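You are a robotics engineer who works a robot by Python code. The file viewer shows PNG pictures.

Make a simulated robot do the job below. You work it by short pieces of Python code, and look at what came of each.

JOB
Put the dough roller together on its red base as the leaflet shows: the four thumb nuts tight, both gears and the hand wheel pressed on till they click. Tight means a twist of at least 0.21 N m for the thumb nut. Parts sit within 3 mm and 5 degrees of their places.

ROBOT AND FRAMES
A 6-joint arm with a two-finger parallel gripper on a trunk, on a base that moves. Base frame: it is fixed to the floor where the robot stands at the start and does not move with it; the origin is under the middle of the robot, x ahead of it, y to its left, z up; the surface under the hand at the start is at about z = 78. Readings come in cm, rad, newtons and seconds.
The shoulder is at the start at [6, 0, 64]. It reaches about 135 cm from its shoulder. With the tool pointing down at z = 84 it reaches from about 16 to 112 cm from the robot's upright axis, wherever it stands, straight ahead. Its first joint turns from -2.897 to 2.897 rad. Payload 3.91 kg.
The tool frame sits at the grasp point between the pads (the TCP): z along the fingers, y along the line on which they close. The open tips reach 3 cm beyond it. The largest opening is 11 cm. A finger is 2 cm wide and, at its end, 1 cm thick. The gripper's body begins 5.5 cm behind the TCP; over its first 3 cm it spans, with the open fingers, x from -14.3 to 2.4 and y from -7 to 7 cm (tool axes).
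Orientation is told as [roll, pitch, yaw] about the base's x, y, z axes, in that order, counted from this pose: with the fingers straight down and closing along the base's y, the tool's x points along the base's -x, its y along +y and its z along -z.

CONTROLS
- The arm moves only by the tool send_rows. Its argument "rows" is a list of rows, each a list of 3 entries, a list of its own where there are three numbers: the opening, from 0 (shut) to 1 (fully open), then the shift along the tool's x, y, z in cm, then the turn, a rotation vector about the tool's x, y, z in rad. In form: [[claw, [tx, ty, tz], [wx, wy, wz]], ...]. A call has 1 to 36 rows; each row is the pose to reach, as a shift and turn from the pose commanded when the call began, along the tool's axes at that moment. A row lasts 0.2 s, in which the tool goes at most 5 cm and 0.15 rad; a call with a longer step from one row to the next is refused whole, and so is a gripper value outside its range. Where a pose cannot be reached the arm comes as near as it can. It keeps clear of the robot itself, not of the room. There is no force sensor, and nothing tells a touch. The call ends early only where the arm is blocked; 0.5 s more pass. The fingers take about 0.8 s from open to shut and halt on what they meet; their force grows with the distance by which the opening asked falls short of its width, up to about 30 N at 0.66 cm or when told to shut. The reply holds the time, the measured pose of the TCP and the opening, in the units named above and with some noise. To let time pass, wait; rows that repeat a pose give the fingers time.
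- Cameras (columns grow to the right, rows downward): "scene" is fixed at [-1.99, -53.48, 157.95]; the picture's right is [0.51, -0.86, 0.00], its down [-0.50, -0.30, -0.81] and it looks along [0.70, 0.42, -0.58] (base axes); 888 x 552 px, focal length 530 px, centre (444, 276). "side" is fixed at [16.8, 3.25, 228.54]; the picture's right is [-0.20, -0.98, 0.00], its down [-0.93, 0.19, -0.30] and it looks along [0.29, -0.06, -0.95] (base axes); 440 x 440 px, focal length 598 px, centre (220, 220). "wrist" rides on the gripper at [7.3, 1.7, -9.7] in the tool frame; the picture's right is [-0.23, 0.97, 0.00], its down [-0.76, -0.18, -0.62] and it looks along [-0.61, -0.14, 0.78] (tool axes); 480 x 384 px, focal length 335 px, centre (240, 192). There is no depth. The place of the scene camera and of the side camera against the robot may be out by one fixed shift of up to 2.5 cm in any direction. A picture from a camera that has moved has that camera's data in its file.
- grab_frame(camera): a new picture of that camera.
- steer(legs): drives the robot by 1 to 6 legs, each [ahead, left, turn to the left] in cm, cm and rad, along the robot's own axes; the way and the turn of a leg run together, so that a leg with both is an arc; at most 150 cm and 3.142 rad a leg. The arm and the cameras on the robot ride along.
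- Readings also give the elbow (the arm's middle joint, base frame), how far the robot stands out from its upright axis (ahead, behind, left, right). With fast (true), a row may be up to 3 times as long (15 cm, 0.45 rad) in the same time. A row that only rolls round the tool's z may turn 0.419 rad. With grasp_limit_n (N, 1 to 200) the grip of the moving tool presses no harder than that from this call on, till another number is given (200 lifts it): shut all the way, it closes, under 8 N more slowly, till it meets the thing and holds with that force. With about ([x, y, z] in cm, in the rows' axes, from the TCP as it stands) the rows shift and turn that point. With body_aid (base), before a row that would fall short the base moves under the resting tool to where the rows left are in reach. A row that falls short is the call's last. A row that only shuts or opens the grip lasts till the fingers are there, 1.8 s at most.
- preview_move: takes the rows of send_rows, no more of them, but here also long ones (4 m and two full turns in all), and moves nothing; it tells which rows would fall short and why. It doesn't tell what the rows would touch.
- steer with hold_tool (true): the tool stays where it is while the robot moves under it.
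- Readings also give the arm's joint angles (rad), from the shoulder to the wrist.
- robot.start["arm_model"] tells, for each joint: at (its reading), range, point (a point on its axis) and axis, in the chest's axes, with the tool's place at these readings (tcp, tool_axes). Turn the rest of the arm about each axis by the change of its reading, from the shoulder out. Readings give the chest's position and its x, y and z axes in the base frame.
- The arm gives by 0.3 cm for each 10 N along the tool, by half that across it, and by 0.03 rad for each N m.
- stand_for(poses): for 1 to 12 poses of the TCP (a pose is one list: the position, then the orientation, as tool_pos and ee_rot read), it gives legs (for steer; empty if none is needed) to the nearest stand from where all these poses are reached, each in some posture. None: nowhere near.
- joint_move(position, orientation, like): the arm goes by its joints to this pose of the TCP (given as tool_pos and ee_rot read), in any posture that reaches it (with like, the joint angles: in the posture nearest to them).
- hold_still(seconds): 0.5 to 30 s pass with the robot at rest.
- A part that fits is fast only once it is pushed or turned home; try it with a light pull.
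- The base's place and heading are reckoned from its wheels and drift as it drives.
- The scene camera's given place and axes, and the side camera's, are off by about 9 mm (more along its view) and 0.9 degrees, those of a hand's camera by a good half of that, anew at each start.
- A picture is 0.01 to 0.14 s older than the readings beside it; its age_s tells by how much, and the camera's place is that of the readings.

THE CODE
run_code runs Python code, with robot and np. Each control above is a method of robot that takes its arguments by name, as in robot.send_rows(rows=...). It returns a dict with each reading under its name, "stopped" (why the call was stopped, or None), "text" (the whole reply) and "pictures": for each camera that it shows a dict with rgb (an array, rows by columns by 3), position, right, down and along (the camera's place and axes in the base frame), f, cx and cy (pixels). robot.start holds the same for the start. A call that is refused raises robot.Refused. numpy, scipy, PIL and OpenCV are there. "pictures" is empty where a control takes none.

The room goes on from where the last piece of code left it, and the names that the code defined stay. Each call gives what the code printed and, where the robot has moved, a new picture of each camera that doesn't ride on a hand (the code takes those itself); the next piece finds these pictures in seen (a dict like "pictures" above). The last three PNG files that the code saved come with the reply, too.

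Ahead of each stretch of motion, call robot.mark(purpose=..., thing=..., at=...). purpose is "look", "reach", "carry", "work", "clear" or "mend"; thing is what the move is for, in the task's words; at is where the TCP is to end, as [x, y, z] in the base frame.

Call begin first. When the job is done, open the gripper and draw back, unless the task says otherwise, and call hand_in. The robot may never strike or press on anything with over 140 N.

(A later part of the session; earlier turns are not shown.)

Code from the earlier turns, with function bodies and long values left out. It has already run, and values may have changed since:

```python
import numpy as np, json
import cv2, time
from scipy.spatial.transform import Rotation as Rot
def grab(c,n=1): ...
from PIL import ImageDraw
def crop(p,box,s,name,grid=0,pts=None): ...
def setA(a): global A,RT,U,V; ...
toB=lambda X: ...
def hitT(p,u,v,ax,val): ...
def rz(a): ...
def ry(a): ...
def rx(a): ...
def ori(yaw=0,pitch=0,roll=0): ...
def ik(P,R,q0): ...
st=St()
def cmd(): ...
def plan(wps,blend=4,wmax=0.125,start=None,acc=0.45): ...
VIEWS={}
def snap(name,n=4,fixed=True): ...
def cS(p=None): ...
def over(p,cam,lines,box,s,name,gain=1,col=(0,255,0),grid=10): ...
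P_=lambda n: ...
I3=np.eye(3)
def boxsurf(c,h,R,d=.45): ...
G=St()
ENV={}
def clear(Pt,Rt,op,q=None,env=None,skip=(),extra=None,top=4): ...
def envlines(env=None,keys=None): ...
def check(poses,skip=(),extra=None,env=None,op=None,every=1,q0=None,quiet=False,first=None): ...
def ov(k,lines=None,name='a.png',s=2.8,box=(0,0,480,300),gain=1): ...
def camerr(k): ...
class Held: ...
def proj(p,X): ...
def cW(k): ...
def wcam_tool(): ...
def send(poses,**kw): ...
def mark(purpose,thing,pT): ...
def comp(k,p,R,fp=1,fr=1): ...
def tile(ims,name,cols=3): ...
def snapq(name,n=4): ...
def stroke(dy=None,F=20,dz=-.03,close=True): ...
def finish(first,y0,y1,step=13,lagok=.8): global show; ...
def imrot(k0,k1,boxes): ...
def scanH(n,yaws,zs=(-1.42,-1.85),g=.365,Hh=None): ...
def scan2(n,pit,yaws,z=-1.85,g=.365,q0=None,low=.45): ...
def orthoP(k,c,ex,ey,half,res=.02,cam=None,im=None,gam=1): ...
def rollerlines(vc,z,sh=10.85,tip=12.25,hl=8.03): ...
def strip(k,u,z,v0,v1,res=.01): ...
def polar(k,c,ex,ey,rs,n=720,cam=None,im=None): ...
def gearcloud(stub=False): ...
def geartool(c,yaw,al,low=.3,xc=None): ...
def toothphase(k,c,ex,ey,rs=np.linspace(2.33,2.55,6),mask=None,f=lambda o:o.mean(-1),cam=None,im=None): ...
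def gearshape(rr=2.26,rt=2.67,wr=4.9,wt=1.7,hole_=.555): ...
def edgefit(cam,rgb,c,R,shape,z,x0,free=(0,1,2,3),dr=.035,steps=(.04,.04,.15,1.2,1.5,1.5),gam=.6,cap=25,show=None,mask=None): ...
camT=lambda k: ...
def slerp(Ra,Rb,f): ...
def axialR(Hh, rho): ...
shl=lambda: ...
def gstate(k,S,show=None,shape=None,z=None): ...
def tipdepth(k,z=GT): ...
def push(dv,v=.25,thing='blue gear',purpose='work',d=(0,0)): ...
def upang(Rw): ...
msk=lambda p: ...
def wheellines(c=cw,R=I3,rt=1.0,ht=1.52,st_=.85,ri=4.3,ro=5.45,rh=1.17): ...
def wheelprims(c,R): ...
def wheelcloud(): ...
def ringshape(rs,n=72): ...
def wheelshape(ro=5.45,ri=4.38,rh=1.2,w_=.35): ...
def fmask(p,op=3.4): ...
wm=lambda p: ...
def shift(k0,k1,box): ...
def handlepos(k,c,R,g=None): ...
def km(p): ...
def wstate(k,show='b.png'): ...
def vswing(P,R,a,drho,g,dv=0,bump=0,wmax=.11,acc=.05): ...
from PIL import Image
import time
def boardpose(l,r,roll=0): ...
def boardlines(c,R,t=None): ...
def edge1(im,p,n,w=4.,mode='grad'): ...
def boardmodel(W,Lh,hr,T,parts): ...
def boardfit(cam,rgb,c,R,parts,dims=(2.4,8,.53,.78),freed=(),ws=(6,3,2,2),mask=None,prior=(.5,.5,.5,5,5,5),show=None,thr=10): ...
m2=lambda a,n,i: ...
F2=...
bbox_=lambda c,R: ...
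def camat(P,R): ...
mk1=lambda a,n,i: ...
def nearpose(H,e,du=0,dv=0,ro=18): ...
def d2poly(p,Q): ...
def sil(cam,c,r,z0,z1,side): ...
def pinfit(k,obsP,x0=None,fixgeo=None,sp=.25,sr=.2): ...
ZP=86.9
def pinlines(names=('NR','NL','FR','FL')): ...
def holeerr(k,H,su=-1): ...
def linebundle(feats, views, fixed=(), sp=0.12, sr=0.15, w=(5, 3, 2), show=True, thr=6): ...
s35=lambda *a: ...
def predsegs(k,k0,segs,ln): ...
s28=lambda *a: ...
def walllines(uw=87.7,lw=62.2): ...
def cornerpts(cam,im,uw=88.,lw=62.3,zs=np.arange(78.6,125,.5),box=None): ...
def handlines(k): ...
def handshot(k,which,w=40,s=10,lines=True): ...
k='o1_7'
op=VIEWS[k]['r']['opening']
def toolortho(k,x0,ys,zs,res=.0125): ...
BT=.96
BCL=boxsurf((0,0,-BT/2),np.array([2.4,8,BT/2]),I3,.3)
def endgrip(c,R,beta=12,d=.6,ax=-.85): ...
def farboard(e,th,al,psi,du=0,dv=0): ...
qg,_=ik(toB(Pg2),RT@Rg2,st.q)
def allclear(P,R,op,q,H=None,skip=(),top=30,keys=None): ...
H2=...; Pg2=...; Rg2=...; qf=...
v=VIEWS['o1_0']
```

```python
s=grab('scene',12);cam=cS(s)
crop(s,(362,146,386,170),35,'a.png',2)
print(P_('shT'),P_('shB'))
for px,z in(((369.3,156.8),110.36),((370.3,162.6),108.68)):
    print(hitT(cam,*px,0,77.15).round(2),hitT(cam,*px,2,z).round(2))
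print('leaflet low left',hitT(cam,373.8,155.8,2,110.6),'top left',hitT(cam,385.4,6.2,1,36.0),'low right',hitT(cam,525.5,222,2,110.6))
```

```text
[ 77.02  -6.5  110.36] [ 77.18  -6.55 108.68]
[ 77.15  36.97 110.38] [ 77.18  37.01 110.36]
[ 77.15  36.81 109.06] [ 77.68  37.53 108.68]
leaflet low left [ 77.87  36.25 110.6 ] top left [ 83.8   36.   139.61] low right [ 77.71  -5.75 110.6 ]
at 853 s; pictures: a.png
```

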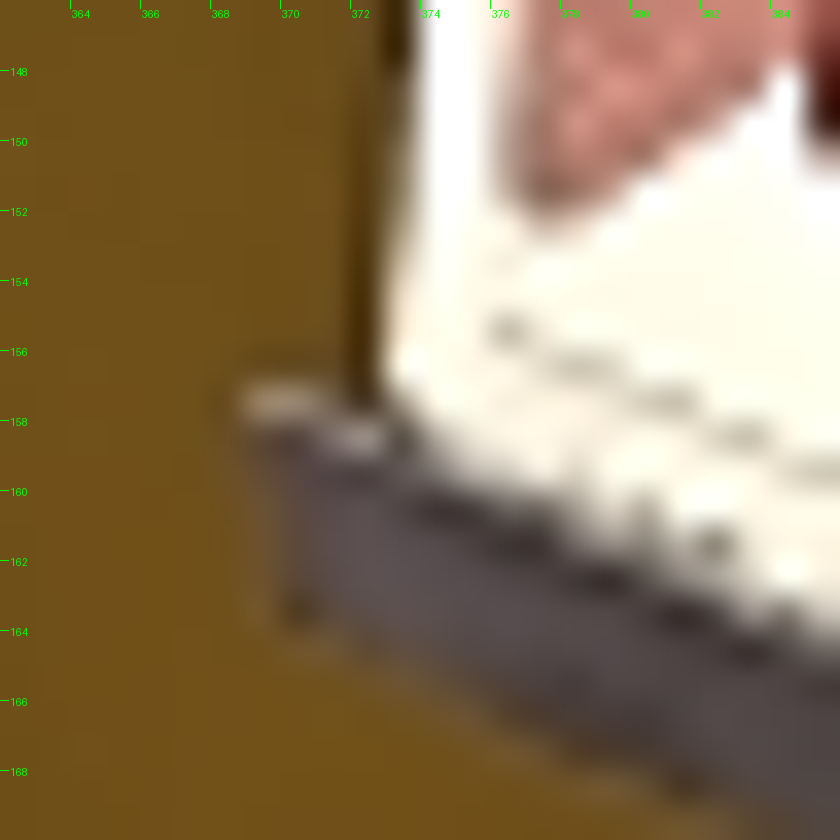

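```python
ENV['shelf']=[('b',np.array([82.7,15.27,109.6]),np.array([5.7,21.87,.95]),I3)]
lf=ENV['leaflet'][0];ENV['leaflet']=[('b',np.array([81.2,15.25,125.3]),np.array([.5,21.1,15.]),lf[3])]
from scipy.optimize import brentq
def hookpose(H,e,al=0,gap=.2,du=0,dv=0):
    def f(th):
        P,R=H.tool(*farboard(e,th,al,0));c=[P+R@[x,y,3] for x in(-1,1) for y in(2.4,3.4,-2.4,-3.4)];c=[p for p in c if p[0]<79.9];return min(p[2] for p in c)-(92.+gap)
    th=brentq(f,15,32);return th
for beta,ax,d,al in((24,-.7,.6,0),(26,-.7,.6,0),(28,-.7,.6,0),(26,-.7,.7,0),(26,-.5,.6,0),(26,-.7,.6,2),(26,-.7,.6,-1)):
    Pg2,Rg2=endgrip(*F2[:2],beta,d,ax);H2=Held((Pg2,Rg2),F2[0],F2[1],BCL);e=.55;th=hookpose(H2,e,al)
    cb,Rb=farboard(e,th,al,0);P,R=H2.tool(cb,Rb);qf,er=ik(toB(P),RT@R,qf)
    print(beta,ax,d,al,'th',round(th,1),'L hole',(cb+Rb@[0,6,-BT]-[G.cu+6.6,G.cv+6,ZP]).round(2),'TCP',P,round(er,2),np.degrees(qf).round(),'\n     ',allclear(P,R,4.75,qf,H2,('pins','board2')))
qg,_=ik(toB(Pg2),RT@Rg2,st.q);print(np.degrees(qg).round(),clear(Pg2,Rg2,6.,qg,top=5))
```

```text
24 -0.7 0.6 0 th 23.5 L hole [ 0.   -0.99  4.23] TCP [82.2  46.6  95.21] 0.0 [-29.  40.   0.  46.  -0.  95. -48.] 
      [(0.15, 'pegs', 'held'), (0.21, 'tieF', 'tip'), (0.28, 'whiteR', 'held'), (0.6, 'wall', 'body'), (0.82, 'leaflet', 'forearm'), (0.84, 'shelf', 'cable'), (1.06, 'brassR', 'held'), (2.09, 'lwall', 'copper')]
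26 -0.7 0.6 0 th 23.5 L hole [ 0.   -1.    4.23] TCP [82.2  46.68 95.24] 0.0 [-29.  41.   0.  44.  -2.  97. -48.] 
      [(0.15, 'pegs', 'held'), (0.21, 'tieF', 'tip'), (0.28, 'whiteR', 'held'), (0.6, 'wall', 'body'), (1.05, 'brassR', 'held'), (1.19, 'leaflet', 'forearm'), (1.29, 'shelf', 'cam'), (1.82, 'lwall', 'copper')]
28 -0.7 0.6 0 th 23.5 L hole [ 0.   -1.    4.24] TCP [82.2  46.76 95.27] 0.0 [-29.  42.   0.  43.  -3.  99. -48.] 
      [(0.14, 'pegs', 'held'), (0.21, 'tieF', 'tip'), (0.28, 'whiteR', 'held'), (0.6, 'wall', 'body'), (1.05, 'brassR', 'held'), (1.32, 'shelf', 'cam'), (1.54, 'lwall', 'copper'), (1.61, 'leaflet', 'forearm')]
26 -0.7 0.7 0 th 23.9 L hole [ 0.   -1.03  4.32] TCP [82.2  46.61 95.23] 0.0 [-29.  40.   0.  45.  -2.  96. -48.] 
      [(0.14, 'pegs', 'held'), (0.21, 'tieF', 'tip'), (0.28, 'whiteR', 'held'), (0.6, 'wall', 'body'), (1.05, 'brassR', 'held'), (1.07, 'leaflet', 'forearm'), (1.2, 'shelf', 'cable'), (1.95, 'lwall', 'copper')]
26 -0.5 0.6 0 th 23.5 L hole [ 0.   -1.    4.24] TCP [82.2  46.88 95.24] 0.0 [-29.  41.   0.  44.  -2.  97. -48.] 
      [(0.14, 'pegs', 'held'), (0.21, 'tieF', 'tip'), (0.28, 'whiteR', 'held'), (0.6, 'wall', 'body'), (1.05, 'brassR', 'held'), (1.09, 'nutFL', 'tip'), (1.28, 'leaflet', 'forearm'), (1.41, 'shelf', 'cam'), (1.63, 'lwall', 'copper')]
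26 -0.7 0.6 2 th 24.0 L hole [ 0.   -1.04  4.33] TCP [82.08 46.61 95.34] 0.0 [-29.  39.   0.  46.  -3.  95. -47.] 
      [(0.13, 'pegs', 'held'), (0.21, 'tieF', 'tip'), (0.28, 'whiteR', 'held'), (0.86, 'wall', 'body'), (1.01, 'brassR', 'held'), (1.22, 'shelf', 'cam'), (1.66, 'leaflet', 'forearm'), (1.88, 'lwall', 'copper')]
26 -0.7 0.6 -1 th 23.3 L hole [ 0.   -0.98  4.2 ] TCP [82.26 46.71 95.2 ] 0.0 [-29.  41.   0.  43.  -1.  98. -49.] 
      [(0.14, 'pegs', 'held'), (0.22, 'tieF', 'tip'), (0.28, 'whiteR', 'held'), (0.36, 'wall', 'body'), (0.96, 'leaflet', 'forearm'), (1.08, 'brassR', 'held'), (1.15, 'shelf', 'forearm'), (1.8, 'lwall', 'copper')]
[  3.   6.   0. 112. -27.  70. -68.] [(0.6, 'board2', 'tip'), (1.12, 'mat', 'tip'), (1.8, 'table', 'tip'), (2.44, 'trails', 'copper'), (2.89, 'rails', 'tip')]
at 853 s; pictures: none, as the robot has not moved
```

```python
def simfall(cases,mu=.4,T=.3,dt=2e-5):
    # vectorised over cases: (e,th,al,psi,du,dv,vu); units cm, s, unit mass
    n=len(cases);X=np.zeros((n,3));Rm=np.zeros((n,3,3));V=np.zeros((n,3));Wv=np.zeros((n,3))
    for i,(e,th,al,psi,du,dv,vu) in enumerate(cases):
        c,R=farboard(e,th,al,psi,du,dv);X[i]=c-R[:,2]*BT/2-[82.2,40.82,ZP];Rm[i]=R;V[i]=[vu*.45,0,0];Wv[i]=-R[:,2]*vu/13.4
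    Ib=np.array([(256+BT**2)/12,(4.8**2+BT**2)/12,(256+4.8**2)/12]);a=np.linspace(0,2*np.pi,16,endpoint=False);ring=lambda r,z,y:np.stack([r*np.cos(a),y+r*np.sin(a),0*a+z],1)
    PP=np.concatenate([ring(r,z,y) for y in(-6,6) for r,z in((.275,0),(.452,-.25),(.81,-1.02))]);LP=np.concatenate([ring(.54,-BT/2,y) for y in(-6,6)])
    kk=3e5;cc=500;mx=np.zeros(n);vmax=np.zeros(n)
    for it in range(int(T/dt)):
        l=np.einsum('nij,npi->npj',Rm,PP[None]-X[:,None]);q=np.stack([l[...,0],l[...,1]-6*np.sign(l[...,1])],-1);rr=np.linalg.norm(q,axis=-1)+1e-9
        d1=l[...,2]+BT/2;d2=rr-.54;ins=(d1>0)&(d2>0)&(l[...,2]<BT/2)&(np.abs(l[...,0])<2.4)&(np.abs(l[...,1])<8);vert=d1<d2;dA=np.where(vert,d1,d2)*ins
        nl=np.where(vert[...,None],[0,0,1.],np.concatenate([q/rr[...,None],0*rr[...,None]],-1));nA=np.einsum('nij,npj->npi',Rm,nl);pA=np.broadcast_to(PP[None],nA.shape)
        pB=X[:,None]+np.einsum('nij,pj->npi',Rm,LP);q=np.stack([pB[...,0],pB[...,1]-6*np.sign(pB[...,1])],-1);rr=np.linalg.norm(q,axis=-1)+1e-9;z=pB[...,2];er=np.concatenate([q/rr[...,None],0*rr[...,None]],-1)
        ds=np.stack([.452-rr,-((rr-.275)*.816+z*.578),-z],-1);j=ds.argmin(-1);dB=np.maximum(ds.min(-1),0);nB=np.where((j==0)[...,None],er,np.where((j==1)[...,None],er*.816+[0,0,.578],[0,0,1.]))
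        dS=np.maximum(np.minimum(-1.02-z,.81-rr),0);nB=np.where((dS>dB)[...,None],[0,0,1.],nB);dB=np.maximum(dB,dS)
        d=np.concatenate([dA,dB],1);N=np.concatenate([nA,nB],1);r_=np.concatenate([pA,pB],1)-X[:,None];vv=V[:,None]+np.cross(Wv[:,None],r_);vn=(vv*N).sum(-1)
        fn=np.maximum(kk*d-cc*vn*np.minimum(d/.003,1),0)*(d>0);vt=vv-vn[...,None]*N;F=fn[...,None]*(N-mu*vt/np.sqrt((vt**2).sum(-1,keepdims=True)+.5**2))
        V+=dt*(F.sum(1)+[0,0,-981]);tb=np.einsum('nij,ni->nj',Rm,np.cross(r_,F).sum(1));wb=np.einsum('nij,ni->nj',Rm,Wv);wb+=dt*(tb-np.cross(wb,Ib*wb))/Ib;Wv=np.einsum('nij,nj->ni',Rm,wb)
        X+=dt*V;Rm=Rot.from_rotvec(Wv*dt).as_matrix()@Rm;mx=np.maximum(mx,np.abs(Rm[:,2,0]));vmax=np.maximum(vmax,-(V+np.cross(Wv,Rm[:,:,1]*6))[:,2])
    for i,c in enumerate(cases): print(c,'R',(X[i]+Rm[i]@[0,-6,-BT/2]-[0,-6,-1.02]).round(2),'L',(X[i]+Rm[i]@[0,6,-BT/2]-[0,6,-1.02]).round(2),'max roll',round(np.degrees(np.arcsin(mx[i])),1),'v',round(vmax[i]))
cases=[(.55,23.7,1,0,0,0.02,0),(.4,23,1,0,0,0,0),(.3,22.5,1,0,0,0,0),(.2,22,1,0,0,-.1,0),(.3,22.5,1,0,.12,-.1,0),(.4,23,1,0,0,-.1,0),(.55,23.7,1,.7,0,0.02,0),(.55,23.7,1,1.1,0,.02,0),(.55,23.7,1,-1.1,0,.02,0),(.55,23.7,1,1.6,0,.02,0),(.55,23.7,1,2.4,0,.02,0),(.55,23.7,1,0,0,.02,2),(.55,23.7,1,0,0,.02,4),(.55,23.7,4,0,0,.02,0)]
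t0=time.time();simfall(cases,.4);print(time.time()-t0)
```

```text
(0.55, 23.7, 1, 0, 0, 0.02, 0) R [-0.02  0.02  0.01] L [-0.02  0.02  0.01] max roll 10.4 v 115
(0.4, 23, 1, 0, 0, 0, 0) R [-0.02  0.02  0.01] L [-0.02  0.02  0.01] max roll 10.1 v 115
(0.3, 22.5, 1, 0, 0, 0, 0) R [-0.02  0.02  0.01] L [-0.02  0.02  0.01] max roll 10.3 v 116
(0.2, 22, 1, 0, 0, -0.1, 0) R [-0.02  0.03 -0.  ] L [-0.02  0.03 -0.  ] max roll 9.4 v 114
(0.3, 22.5, 1, 0, 0.12, -0.1, 0) R [ 0.01 -0.06  0.  ] L [-0.01 -0.06  0.  ] max roll 8.7 v 104
(0.4, 23, 1, 0, 0, -0.1, 0) R [-0.02  0.02  0.  ] L [-0.02  0.02  0.  ] max roll 9.7 v 115
(0.55, 23.7, 1, 0.7, 0, 0.02, 0) R [-0.   -0.03  0.  ] L [-0.01 -0.03  0.  ] max roll 7.9 v 104
(0.55, 23.7, 1, 1.1, 0, 0.02, 0) R [-0.04 -0.01  0.  ] L [-0.04 -0.01  0.  ] max roll 5.5 v 102
(0.55, 23.7, 1, -1.1, 0, 0.02, 0) R [ 0.03 -0.01  0.  ] L [ 0.03 -0.01  0.  ] max roll 6.2 v 103
(0.55, 23.7, 1, 1.6, 0, 0.02, 0) R [0.05 0.   0.55] L [0.25 0.   0.73] max roll 36.2 v 101
(0.55, 23.7, 1, 2.4, 0, 0.02, 0) R [0.37 0.   0.62] L [0.37 0.   0.62] max roll 54.9 v 101
(0.55, 23.7, 1, 0, 0, 0.02, 2) R [-0.01 -0.02  0.  ] L [-0.01 -0.02  0.  ] max roll 7.6 v 103
(0.55, 23.7, 1, 0, 0, 0.02, 4) R [-0.01  0.01  0.02] L [-0.01  0.01  0.02] max roll 20.4 v 102
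(0.55, 23.7, 4, 0, 0, 0.02, 0) R [-0.    0.07  0.  ] L [-0.    0.07  0.  ] max roll 4.3 v 114
35.99934673309326
at 853 s; pictures: none, as the robot has not moved
```

```python
cases=[(.64,24.1,al,ps,0,.04,0) for al in(0,1.5) for ps in(0.05,-.6,.6,-1.,1.,-1.3,1.3,-1.5,1.5)]
for mu in(.15,.8):
    print('mu',mu);simfall(cases,mu,T=.3)
```

```text
mu 0.15
(0.64, 24.1, 0, 0.05, 0, 0.04, 0) R [ 0.    0.06 -0.  ] L [ 0.01  0.06 -0.  ] max roll 0.2 v 114
(0.64, 24.1, 0, -0.6, 0, 0.04, 0) R [ 0.04  0.01 -0.  ] L [ 0.01  0.01 -0.  ] max roll 6.1 v 104
(0.64, 24.1, 0, 0.6, 0, 0.04, 0) R [-0.04  0.01 -0.  ] L [-0.01  0.01 -0.  ] max roll 6.1 v 104
(0.64, 24.1, 0, -1.0, 0, 0.04, 0) R [ 0.06 -0.   -0.  ] L [-0.02 -0.   -0.  ] max roll 4.3 v 103
(0.64, 24.1, 0, 1.0, 0, 0.04, 0) R [-0.06 -0.   -0.  ] L [ 0.02 -0.   -0.  ] max roll 4.3 v 103
(0.64, 24.1, 0, -1.3, 0, 0.04, 0) R [0.02 0.   0.  ] L [0.03 0.   0.  ] max roll 8.9 v 102
(0.64, 24.1, 0, 1.3, 0, 0.04, 0) R [-0.02  0.    0.  ] L [-0.03  0.    0.  ] max roll 8.9 v 102
(0.64, 24.1, 0, -1.5, 0, 0.04, 0) R [-0.02  0.01  0.02] L [-0.02  0.01  0.02] max roll 21.1 v 102
(0.64, 24.1, 0, 1.5, 0, 0.04, 0) R [0.02 0.01 0.02] L [0.02 0.01 0.02] max roll 21.1 v 102
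(0.64, 24.1, 1.5, 0.05, 0, 0.04, 0) R [-0.07 -0.02  0.  ] L [-0.07 -0.02  0.  ] max roll 13.5 v 115
(0.64, 24.1, 1.5, -0.6, 0, 0.04, 0) R [ 0.04  0.02 -0.  ] L [-0.04  0.02 -0.  ] max roll 5.8 v 105
(0.64, 24.1, 1.5, 0.6, 0, 0.04, 0) R [0.06 0.   0.  ] L [0.06 0.   0.  ] max roll 6.3 v 104
(0.64, 24.1, 1.5, -1.0, 0, 0.04, 0) R [ 0.02 -0.01 -0.  ] L [-0.03 -0.01 -0.  ] max roll 5.1 v 103
(0.64, 24.1, 1.5, 1.0, 0, 0.04, 0) R [-0.07  0.01 -0.  ] L [ 0.01  0.01 -0.  ] max roll 3.9 v 103
(0.64, 24.1, 1.5, -1.3, 0, 0.04, 0) R [0.03 0.   0.  ] L [-0.01  0.    0.  ] max roll 5.5 v 102
(0.64, 24.1, 1.5, 1.3, 0, 0.04, 0) R [ 0.01  0.01 -0.  ] L [ 0.02  0.01 -0.  ] max roll 15.7 v 102
(0.64, 24.1, 1.5, -1.5, 0, 0.04, 0) R [-0.49 -0.    0.56] L [-0.49 -0.    0.56] max roll 60.4 v 102
(0.64, 24.1, 1.5, 1.5, 0, 0.04, 0) R [0.02 0.01 0.02] L [0.02 0.01 0.02] max roll 21.4 v 102
mu 0.8
(0.64, 24.1, 0, 0.05, 0, 0.04, 0) R [ 0.    0.09 -0.  ] L [ 0.01  0.09 -0.  ] max roll 0.0 v 112
(0.64, 24.1, 0, -0.6, 0, 0.04, 0) R [0.02 0.04 0.01] L [0.02 0.04 0.01] max roll 9.1 v 103
(0.64, 24.1, 0, 0.6, 0, 0.04, 0) R [-0.02  0.04  0.01] L [-0.02  0.04  0.01] max roll 9.1 v 103
(0.64, 24.1, 0, -1.0, 0, 0.04, 0) R [0.02 0.03 0.01] L [0.02 0.03 0.01] max roll 9.2 v 102
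(0.64, 24.1, 0, 1.0, 0, 0.04, 0) R [-0.02  0.03  0.01] L [-0.02  0.03  0.01] max roll 9.2 v 102
(0.64, 24.1, 0, -1.3, 0, 0.04, 0) R [0.05 0.03 0.  ] L [0.05 0.03 0.  ] max roll 10.1 v 101
(0.64, 24.1, 0, 1.3, 0, 0.04, 0) R [-0.05  0.03  0.  ] L [-0.05  0.03  0.  ] max roll 10.1 v 101
(0.64, 24.1, 0, -1.5, 0, 0.04, 0) R [0.01 0.06 0.09] L [-0.28  0.02  0.98] max roll 9.8 v 101
(0.64, 24.1, 0, 1.5, 0, 0.04, 0) R [-0.01  0.06  0.09] L [0.28 0.02 0.98] max roll 9.8 v 101
(0.64, 24.1, 1.5, 0.05, 0, 0.04, 0) R [-0.01  0.07  0.  ] L [-0.01  0.07  0.  ] max roll 5.5 v 112
(0.64, 24.1, 1.5, -0.6, 0, 0.04, 0) R [0.04 0.04 0.  ] L [0.04 0.04 0.  ] max roll 8.4 v 104
(0.64, 24.1, 1.5, 0.6, 0, 0.04, 0) R [-0.02  0.04  0.  ] L [-0.02  0.04  0.  ] max roll 9.8 v 103
(0.64, 24.1, 1.5, -1.0, 0, 0.04, 0) R [0.02 0.04 0.  ] L [0.01 0.04 0.  ] max roll 8.8 v 102
(0.64, 24.1, 1.5, 1.0, 0, 0.04, 0) R [-0.02  0.03  0.  ] L [-0.02  0.03  0.  ] max roll 9.7 v 102
(0.64, 24.1, 1.5, -1.3, 0, 0.04, 0) R [0.03 0.03 0.  ] L [0.03 0.03 0.  ] max roll 8.9 v 101
(0.64, 24.1, 1.5, 1.3, 0, 0.04, 0) R [-0.03  0.03  0.  ] L [-0.03  0.03  0.  ] max roll 10.7 v 101
(0.64, 24.1, 1.5, -1.5, 0, 0.04, 0) R [-0.    0.05  0.11] L [-0.28  0.02  0.97] max roll 9.0 v 101
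(0.64, 24.1, 1.5, 1.5, 0, 0.04, 0) R [-0.01  0.06  0.09] L [0.33 0.02 1.  ] max roll 10.1 v 101
at 853 s; pictures: none, as the robot has not moved
```

```python
BETA,DG,AX=28,.65,-.6
Pg2,Rg2=endgrip(*F2[:2],BETA,DG,AX)
p,R=cmd();e_=np.array([-.45,-.3,0.05])
Ppre=Pg2+[0,.8,4.5]
w=[dict(p=p-R[:,2]*2.6+[-.05,0,0],v=1.6),dict(p=p-R[:,2]*5+[-2,-3,0],v=3.5),dict(p=np.array([65.5,15,93.]),R=slerp(R,Rg2,.5),g=.58),dict(p=Ppre+[-.8,6,2.],R=Rg2),dict(p=Ppre,v=2.5)]
ps=plan(w,blend=3)
q=check([(a+e_*max(0,1-i/6),b,c) for i,(a,b,c) in enumerate(ps)],first=(p+e_,R,st.g))
print([ (a-p).round(2) for a,b,c in ps[:6]])
```

```text
17 rows; q end [  1.   5.   0. 108. -28.  75. -69.] max step [3. 3. 0. 2. 3. 4. 2.] 
   [(0.34, 'tieN', 'fing', 0), (0.37, 'boardN', 'tip', 0), (1.22, 'shelf', 'wrist', 15), (1.35, 'whiteB', 'tip', 0), (1.96, 'nutNR', 'tip', 4), (2.14, 'redR', 'tip', 3), (2.19, 'steelB', 'tip', 0), (2.52, 'leaflet', 'wrist', 13), (2.7, 'whiteR', 'tip', 3)]
[array([-0.3 , -0.27,  0.82]), array([-1.26, -1.35,  2.57]), array([-2.88, -3.8 ,  4.09]), array([-3.41, -7.63,  4.5 ]), array([ -3.32, -11.77,   4.39]), array([ -3.23, -15.9 ,   4.28])]
at 853 s; pictures: none, as the robot has not moved
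```

```python
Ppre=Pg2+[0,.5,3.4]
w=[dict(p=p-R[:,2]*2.6+[-.05,0,0],v=1.6),dict(p=p-R[:,2]*5+[-2,-3,0],v=3.5),dict(p=np.array([64.5,15,92.]),R=slerp(R,Rg2,.5),g=.58),dict(p=Ppre+[-2.2,6,1.3],R=Rg2),dict(p=Ppre,v=2.5)]
ps=plan(w,blend=3)
q=check([(a+e_*max(0,1-i/6),b,c) for i,(a,b,c) in enumerate(ps)],first=(p+e_,R,st.g))
r=send(ps[:3]) if False else None
mark('reach','wooden board',Pg2)
r=send(ps);v=snap('o2_0',8);k='o2_0';camerr(k)
ov(k,boardlines(*F2[:2]),'a.png')
crop(v['s'],(300,190,460,310),8,'b.png')
```

```text
17 rows; q end [  2.   5.   0. 109. -29.  74. -68.] max step [3. 3. 0. 2. 3. 4. 2.] 
   [(0.35, 'tieN', 'fing', 0), (0.37, 'boardN', 'tip', 0), (1.35, 'whiteB', 'tip', 0), (1.83, 'shelf', 'wrist', 16), (2.19, 'nutNR', 'tip', 3), (2.21, 'redR', 'tip', 3), (2.21, 'steelB', 'tip', 0), (2.7, 'whiteR', 'tip', 3), (2.81, 'board2', 'tip', 16)]
t 857.6 stop None | meas T [ 71.08 -14.52  86.26] err [-0.1  -0.2   0.03] roterr [-0.03  0.27  0.16] open 6.33 q [0.031, 0.08, 0.0, 1.909, -0.499, 1.292, -1.201]
o2_0 cam-cmd [-0.1  -0.08  0.18] [-0.08  0.3   0.43]
at 858 s; pictures: scene, side, a.png, b.png
```

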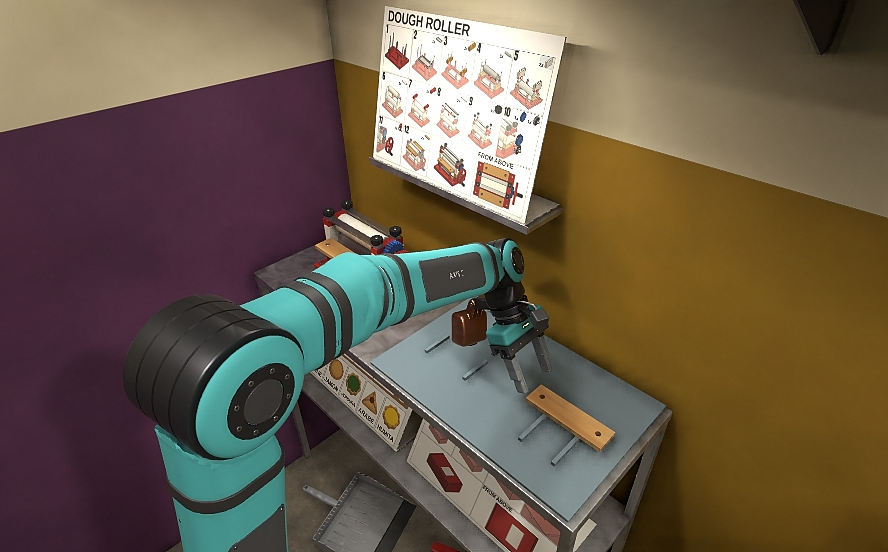

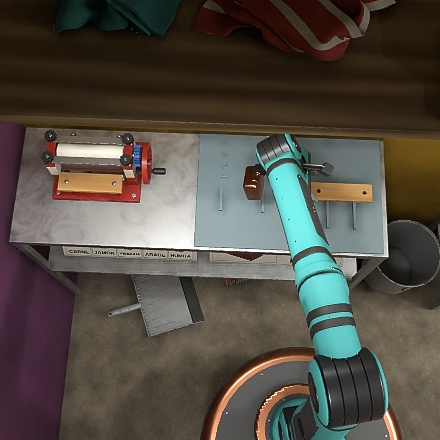

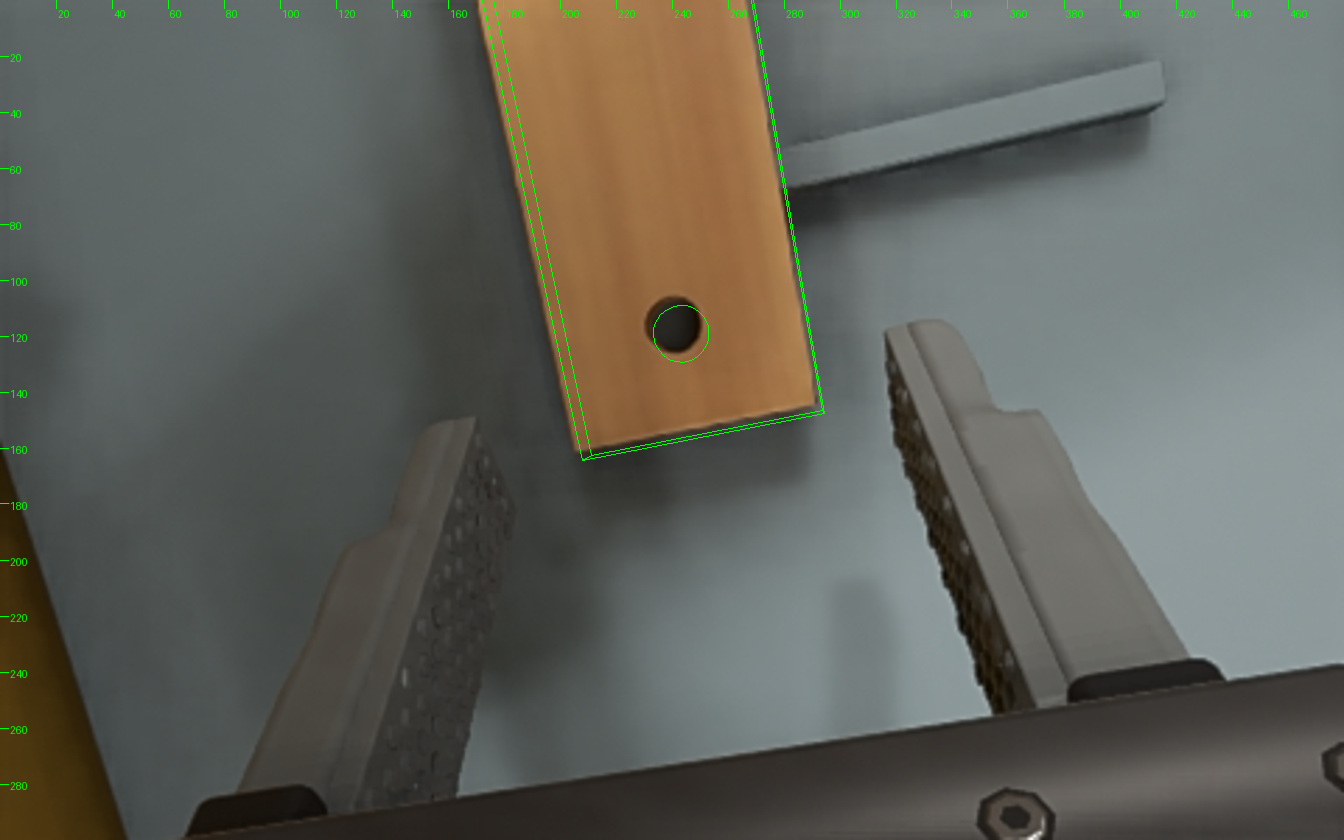

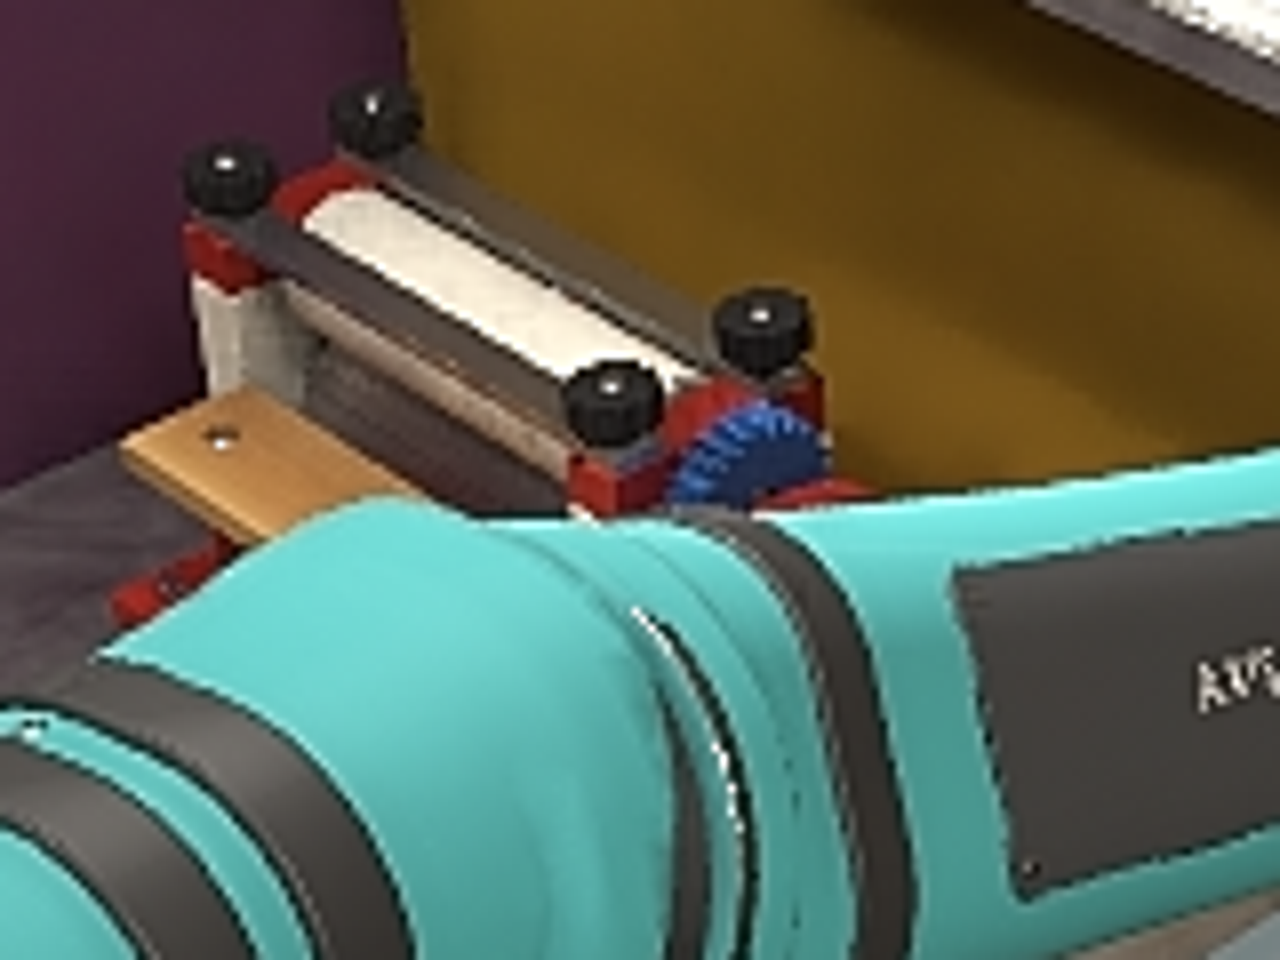

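```python
DIM=(2.393,8.0,.535,.955)
G2=boardfit(cW(k),VIEWS[k]['w']['rgb'],F2[0]+[.12,-.2,.05],F2[1],['far','near','L','hL'],dims=DIM,prior=(.5,.5,.5,.15,.15,5),ws=(4,3,2,2))
print(G2[0],G2[1].round(4))
Pg2,Rg2=endgrip(*G2[:2],BETA,DG,AX);pc,Rc=comp(k,Pg2,Rg2)
ps=plan([dict(p=pc+[0,0,-.03],R=Rc,g=.54,v=1.8)]);check(ps)
r=send(ps);snapq('o2_1',8);k='o2_1';camerr(k)
mk2=lambda a,n,i:(n not in('far','near') or a[1]<108) and (n!='L' or 190<a[0]<290)
G2b=boardfit(cW(k),VIEWS[k]['w']['rgb'],G2[0],G2[1],['far','near','L','hL'],dims=DIM,prior=(.5,.5,.5,.15,.15,5),mask=mk2,show='a.png')
Hh=Held(k,G2b[0],G2b[1],BCL);print('corner A in tool',Hh.c+Hh.R[:,1]*8,'want',(AX,0,3-DG),Hh.R.round(4))
```

```text
shift [-0.    0.01 -0.1 ] rot [-0.01  0.01  0.05] dims [2.39 8.   0.54 0.95] sd [0.01 0.   0.03 0.15 0.15 0.09 0.   0.   0.   0.  ] {'far': (20, 0.11), 'near': (17, 0.22), 'L': (15, 0.14), 'hL': (24, 0.18)}
[ 71.25 -23.59  80.41] [[ 1.  0. -0.]
 [-0.  1. -0.]
 [ 0.  0.  1.]]
4 rows; q end [  2.   7.   0. 112. -29.  70. -66.] max step [0. 1. 0. 1. 0. 1. 1.] 
   [(0.38, 'board2', 'tip', 3), (0.75, 'mat', 'tip', 3), (1.43, 'table', 'tip', 3), (1.71, 'trails', 'copper', 3), (2.1, 'shelf', 'wrist', 0), (2.76, 'rails', 'tip', 3), (3.72, 'cleats', 'copper', 3), (3.93, 'leaflet', 'wrist', 0)]
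t 858.9 stop None | meas T [ 71.36 -15.02  82.68] err [-0.02 -0.08  0.11] roterr [-0.04  0.56  0.03] open 5.98 q [0.04, 0.106, 0.0, 1.946, -0.51, 1.236, -1.169]
o2_1 cam-cmd [ 0.06 -0.06  0.23] [-0.11  0.57  0.24]
shift [ 0.08 -0.08 -0.03] rot [ 0.04  0.01 -0.06] dims [2.39 8.   0.54 0.95] sd [0.01 0.   0.03 0.15 0.15 0.1  0.   0.   0.   0.  ] {'far': (10, 0.2), 'near': (10, 0.17), 'L': (13, 0.17), 'hL': (24, 0.17)}
corner A in tool [-0.54  0.05  2.44] want (-0.6, 0, 2.35) [[-0.   -0.88  0.47]
 [-1.    0.    0.  ]
 [-0.01 -0.47 -0.88]]
at 859 s; pictures: scene, side, a.png
```

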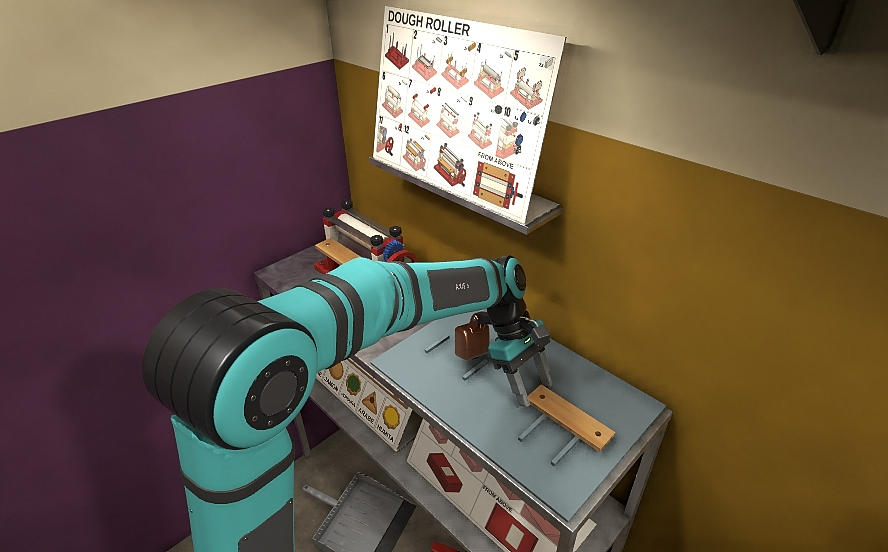

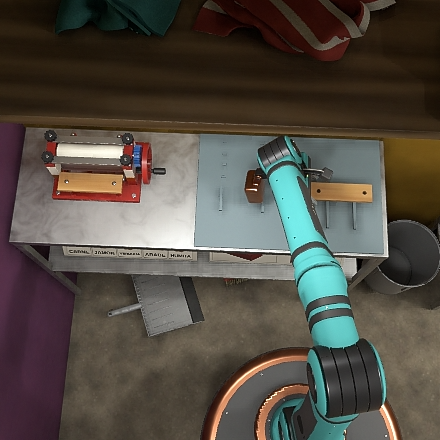

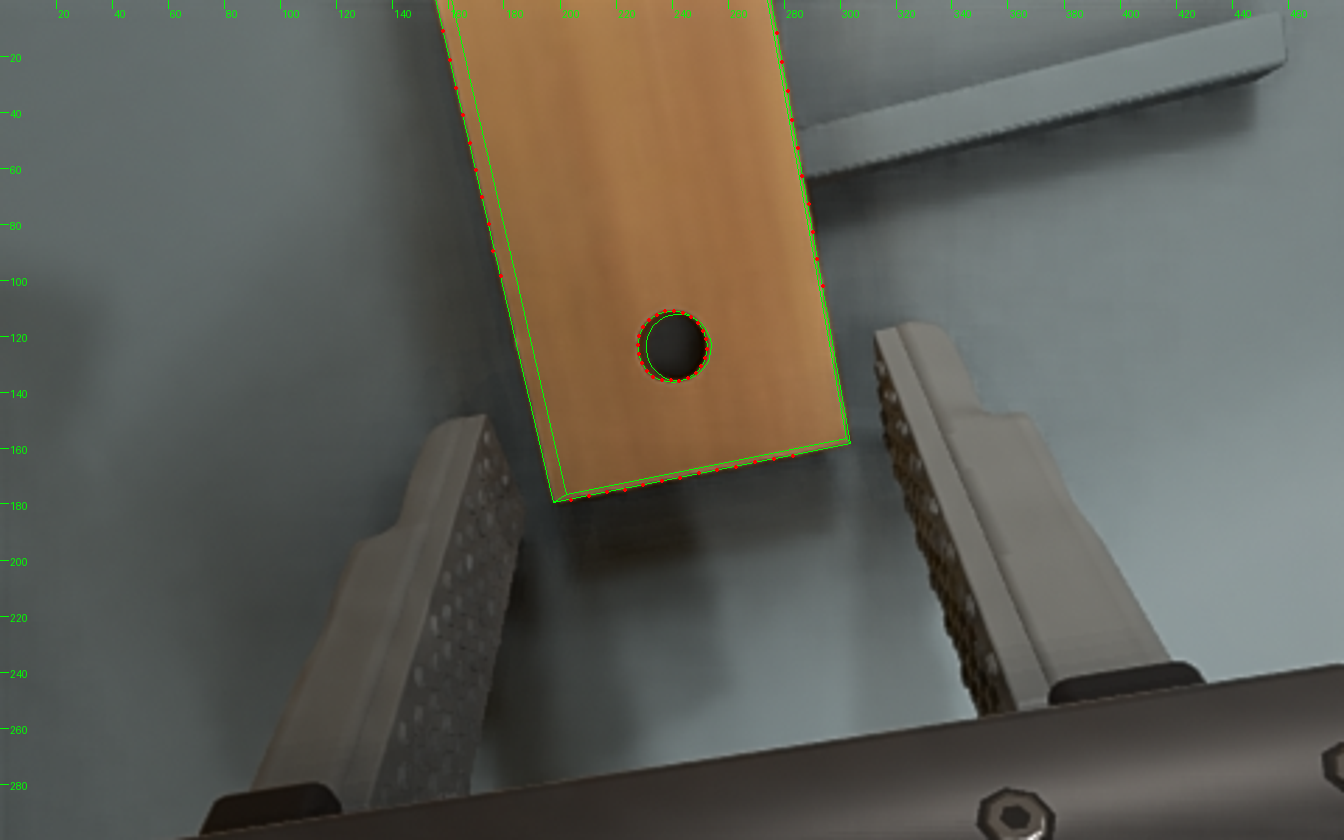

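```python
p,R=cmd()
r=send([(p+R[:,2]*.13-R[:,1]*-.03,R,0.)],grasp_limit_n=7.5);snapq('o2_2',8);k='o2_2';camerr(k)
G2c=boardfit(cW(k),VIEWS[k]['w']['rgb'],G2b[0],G2b[1],['far','near','L','hL'],dims=DIM,prior=(.5,.5,.5,.15,.15,5),mask=mk2,show='a.png')
H2=Held(k,G2c[0],G2c[1],BCL);print('corner A in tool',H2.c+H2.R[:,1]*8,H2.R.round(4), 'beta',np.degrees(np.arctan2(-H2.R[2,1],-H2.R[0,1])))
```

```text
t 860.1 stop None | meas T [ 71.4  -15.08  82.74] err [ 0.04 -0.07  0.29] roterr [0.19 0.3  0.16] open 4.81 q [0.044, 0.105, 0.0, 1.95, -0.506, 1.229, -1.171]
o2_2 cam-cmd [-0.01  0.09  0.25] [0.23 0.33 0.41]
shift [-0.05  0.18  0.01] rot [ 0.07  0.01 -0.37] dims [2.39 8.   0.54 0.95] sd [0.01 0.   0.03 0.17 0.15 0.11 0.   0.   0.   0.  ] {'far': (10, 0.13), 'near': (10, 0.21), 'L': (14, 0.18), 'hL': (23, 0.19)}
corner A in tool [-0.56 -0.03  2.29] [[ 0.01 -0.88  0.47]
 [-1.   -0.01  0.  ]
 [ 0.   -0.47 -0.88]] beta 27.797030026066786
at 860 s; pictures: scene, side, a.png
```

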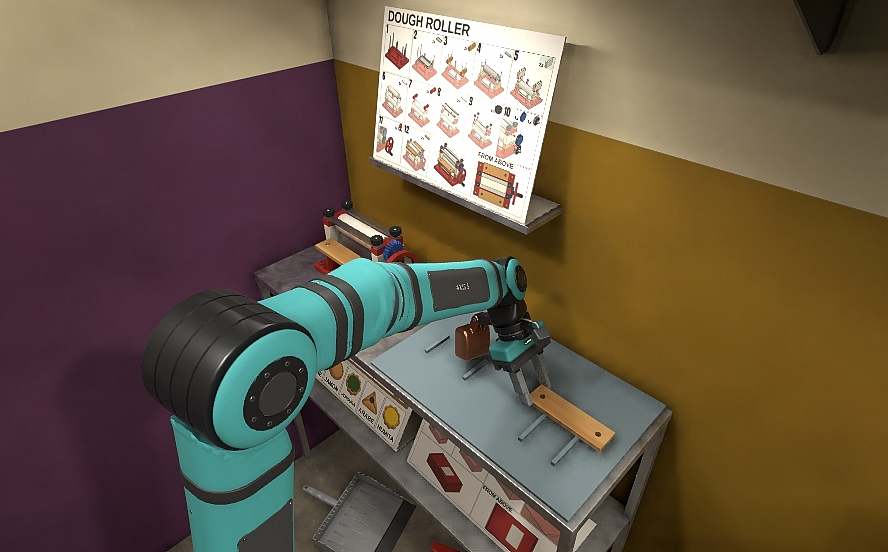

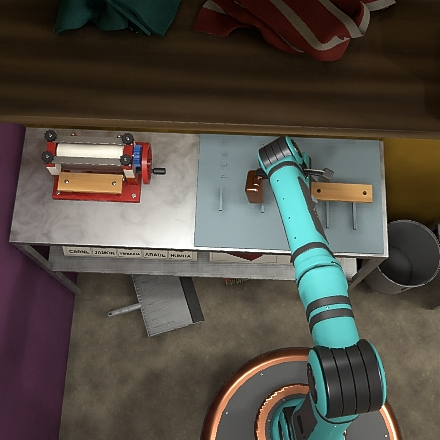

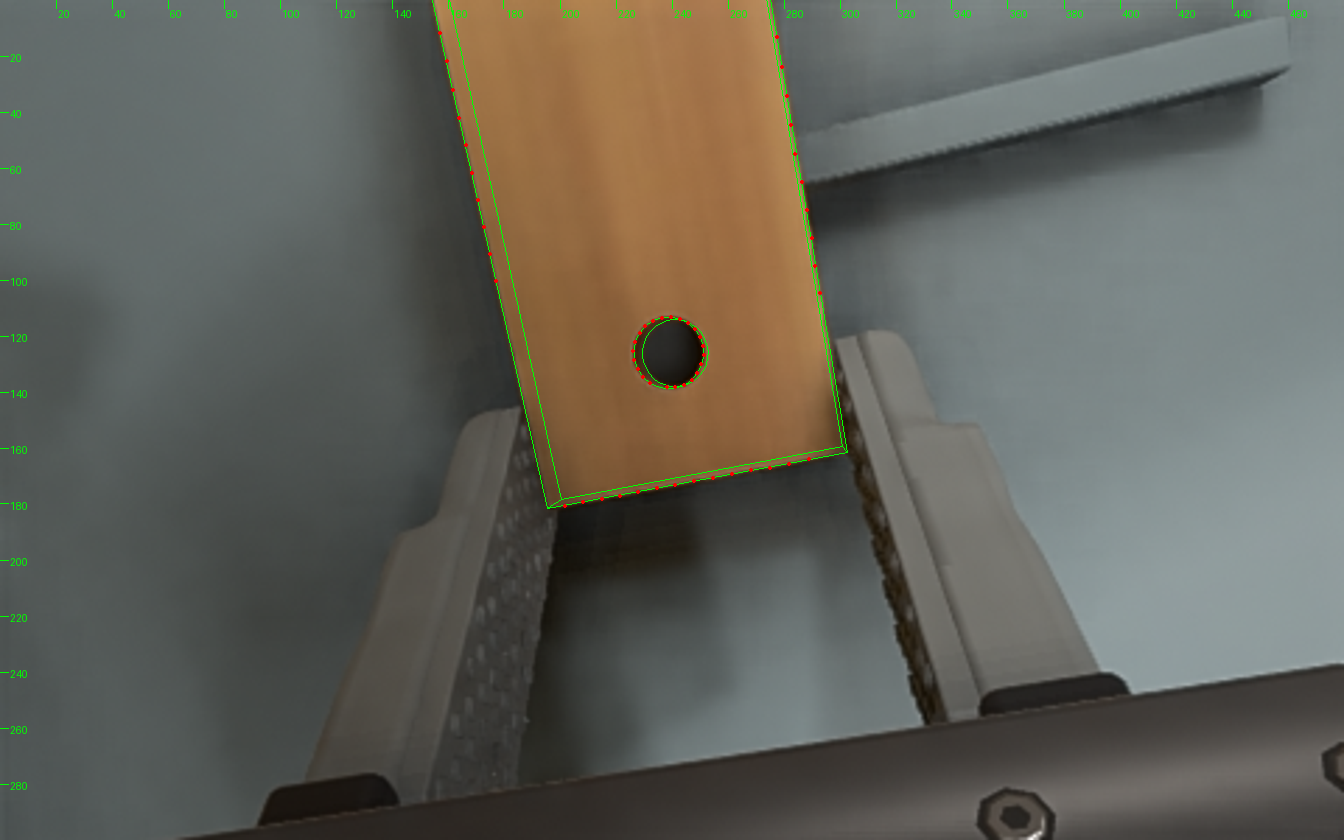

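```python
th=hookpose(H2,.45,0);PF,RF=H2.tool(*farboard(.45,th,0,0));print(th,PF)
mark('carry','wooden board',PF)
p,R=cmd()
ps=[(p,R,0.)]+plan([dict(p=p+[-.1,.1,1.2],v=1.2),dict(p=p+[-1.6,1.2,3],v=2.)],blend=1)
r=send(ps,grasp_limit_n=200);ENV.pop('board2',None);v=snap('o2_3',8);k='o2_3';camerr(k)
cb,Rb=H2.world(k)
G2d=boardfit(cW(k),VIEWS[k]['w']['rgb'],cb,Rb,['far','near','L','hL'],dims=DIM,prior=(.5,.5,.5,3,.3,5),mask=mk2,show='a.png')
over(v['s'],cS(v['s']),boardlines(cb,Rb),(490,350,630,455),10,'b.png')
```

```text
23.645335569512252 [82.17 46.87 95.27]
t 861.6 stop None | meas T [ 69.69 -13.91  85.77] err [-0.06 -0.1   0.32] roterr [0.19 0.3  0.16] open 4.72 q [0.019, 0.065, 0.0, 1.939, -0.492, 1.285, -1.178]
o2_3 cam-cmd [-0.07  0.03  0.16] [0.16 0.49 0.3 ]
shift [ 0.   -0.   -0.02] rot [ 0.13 -0.05  0.08] dims [2.39 8.   0.54 0.95] sd [0.01 0.   0.05 0.62 0.3  0.13 0.   0.   0.   0.  ] {'far': (10, 0.14), 'near': (10, 0.24), 'L': (14, 0.2), 'hL': (24, 0.27)}
at 862 s; pictures: scene, side, a.png, b.png
```

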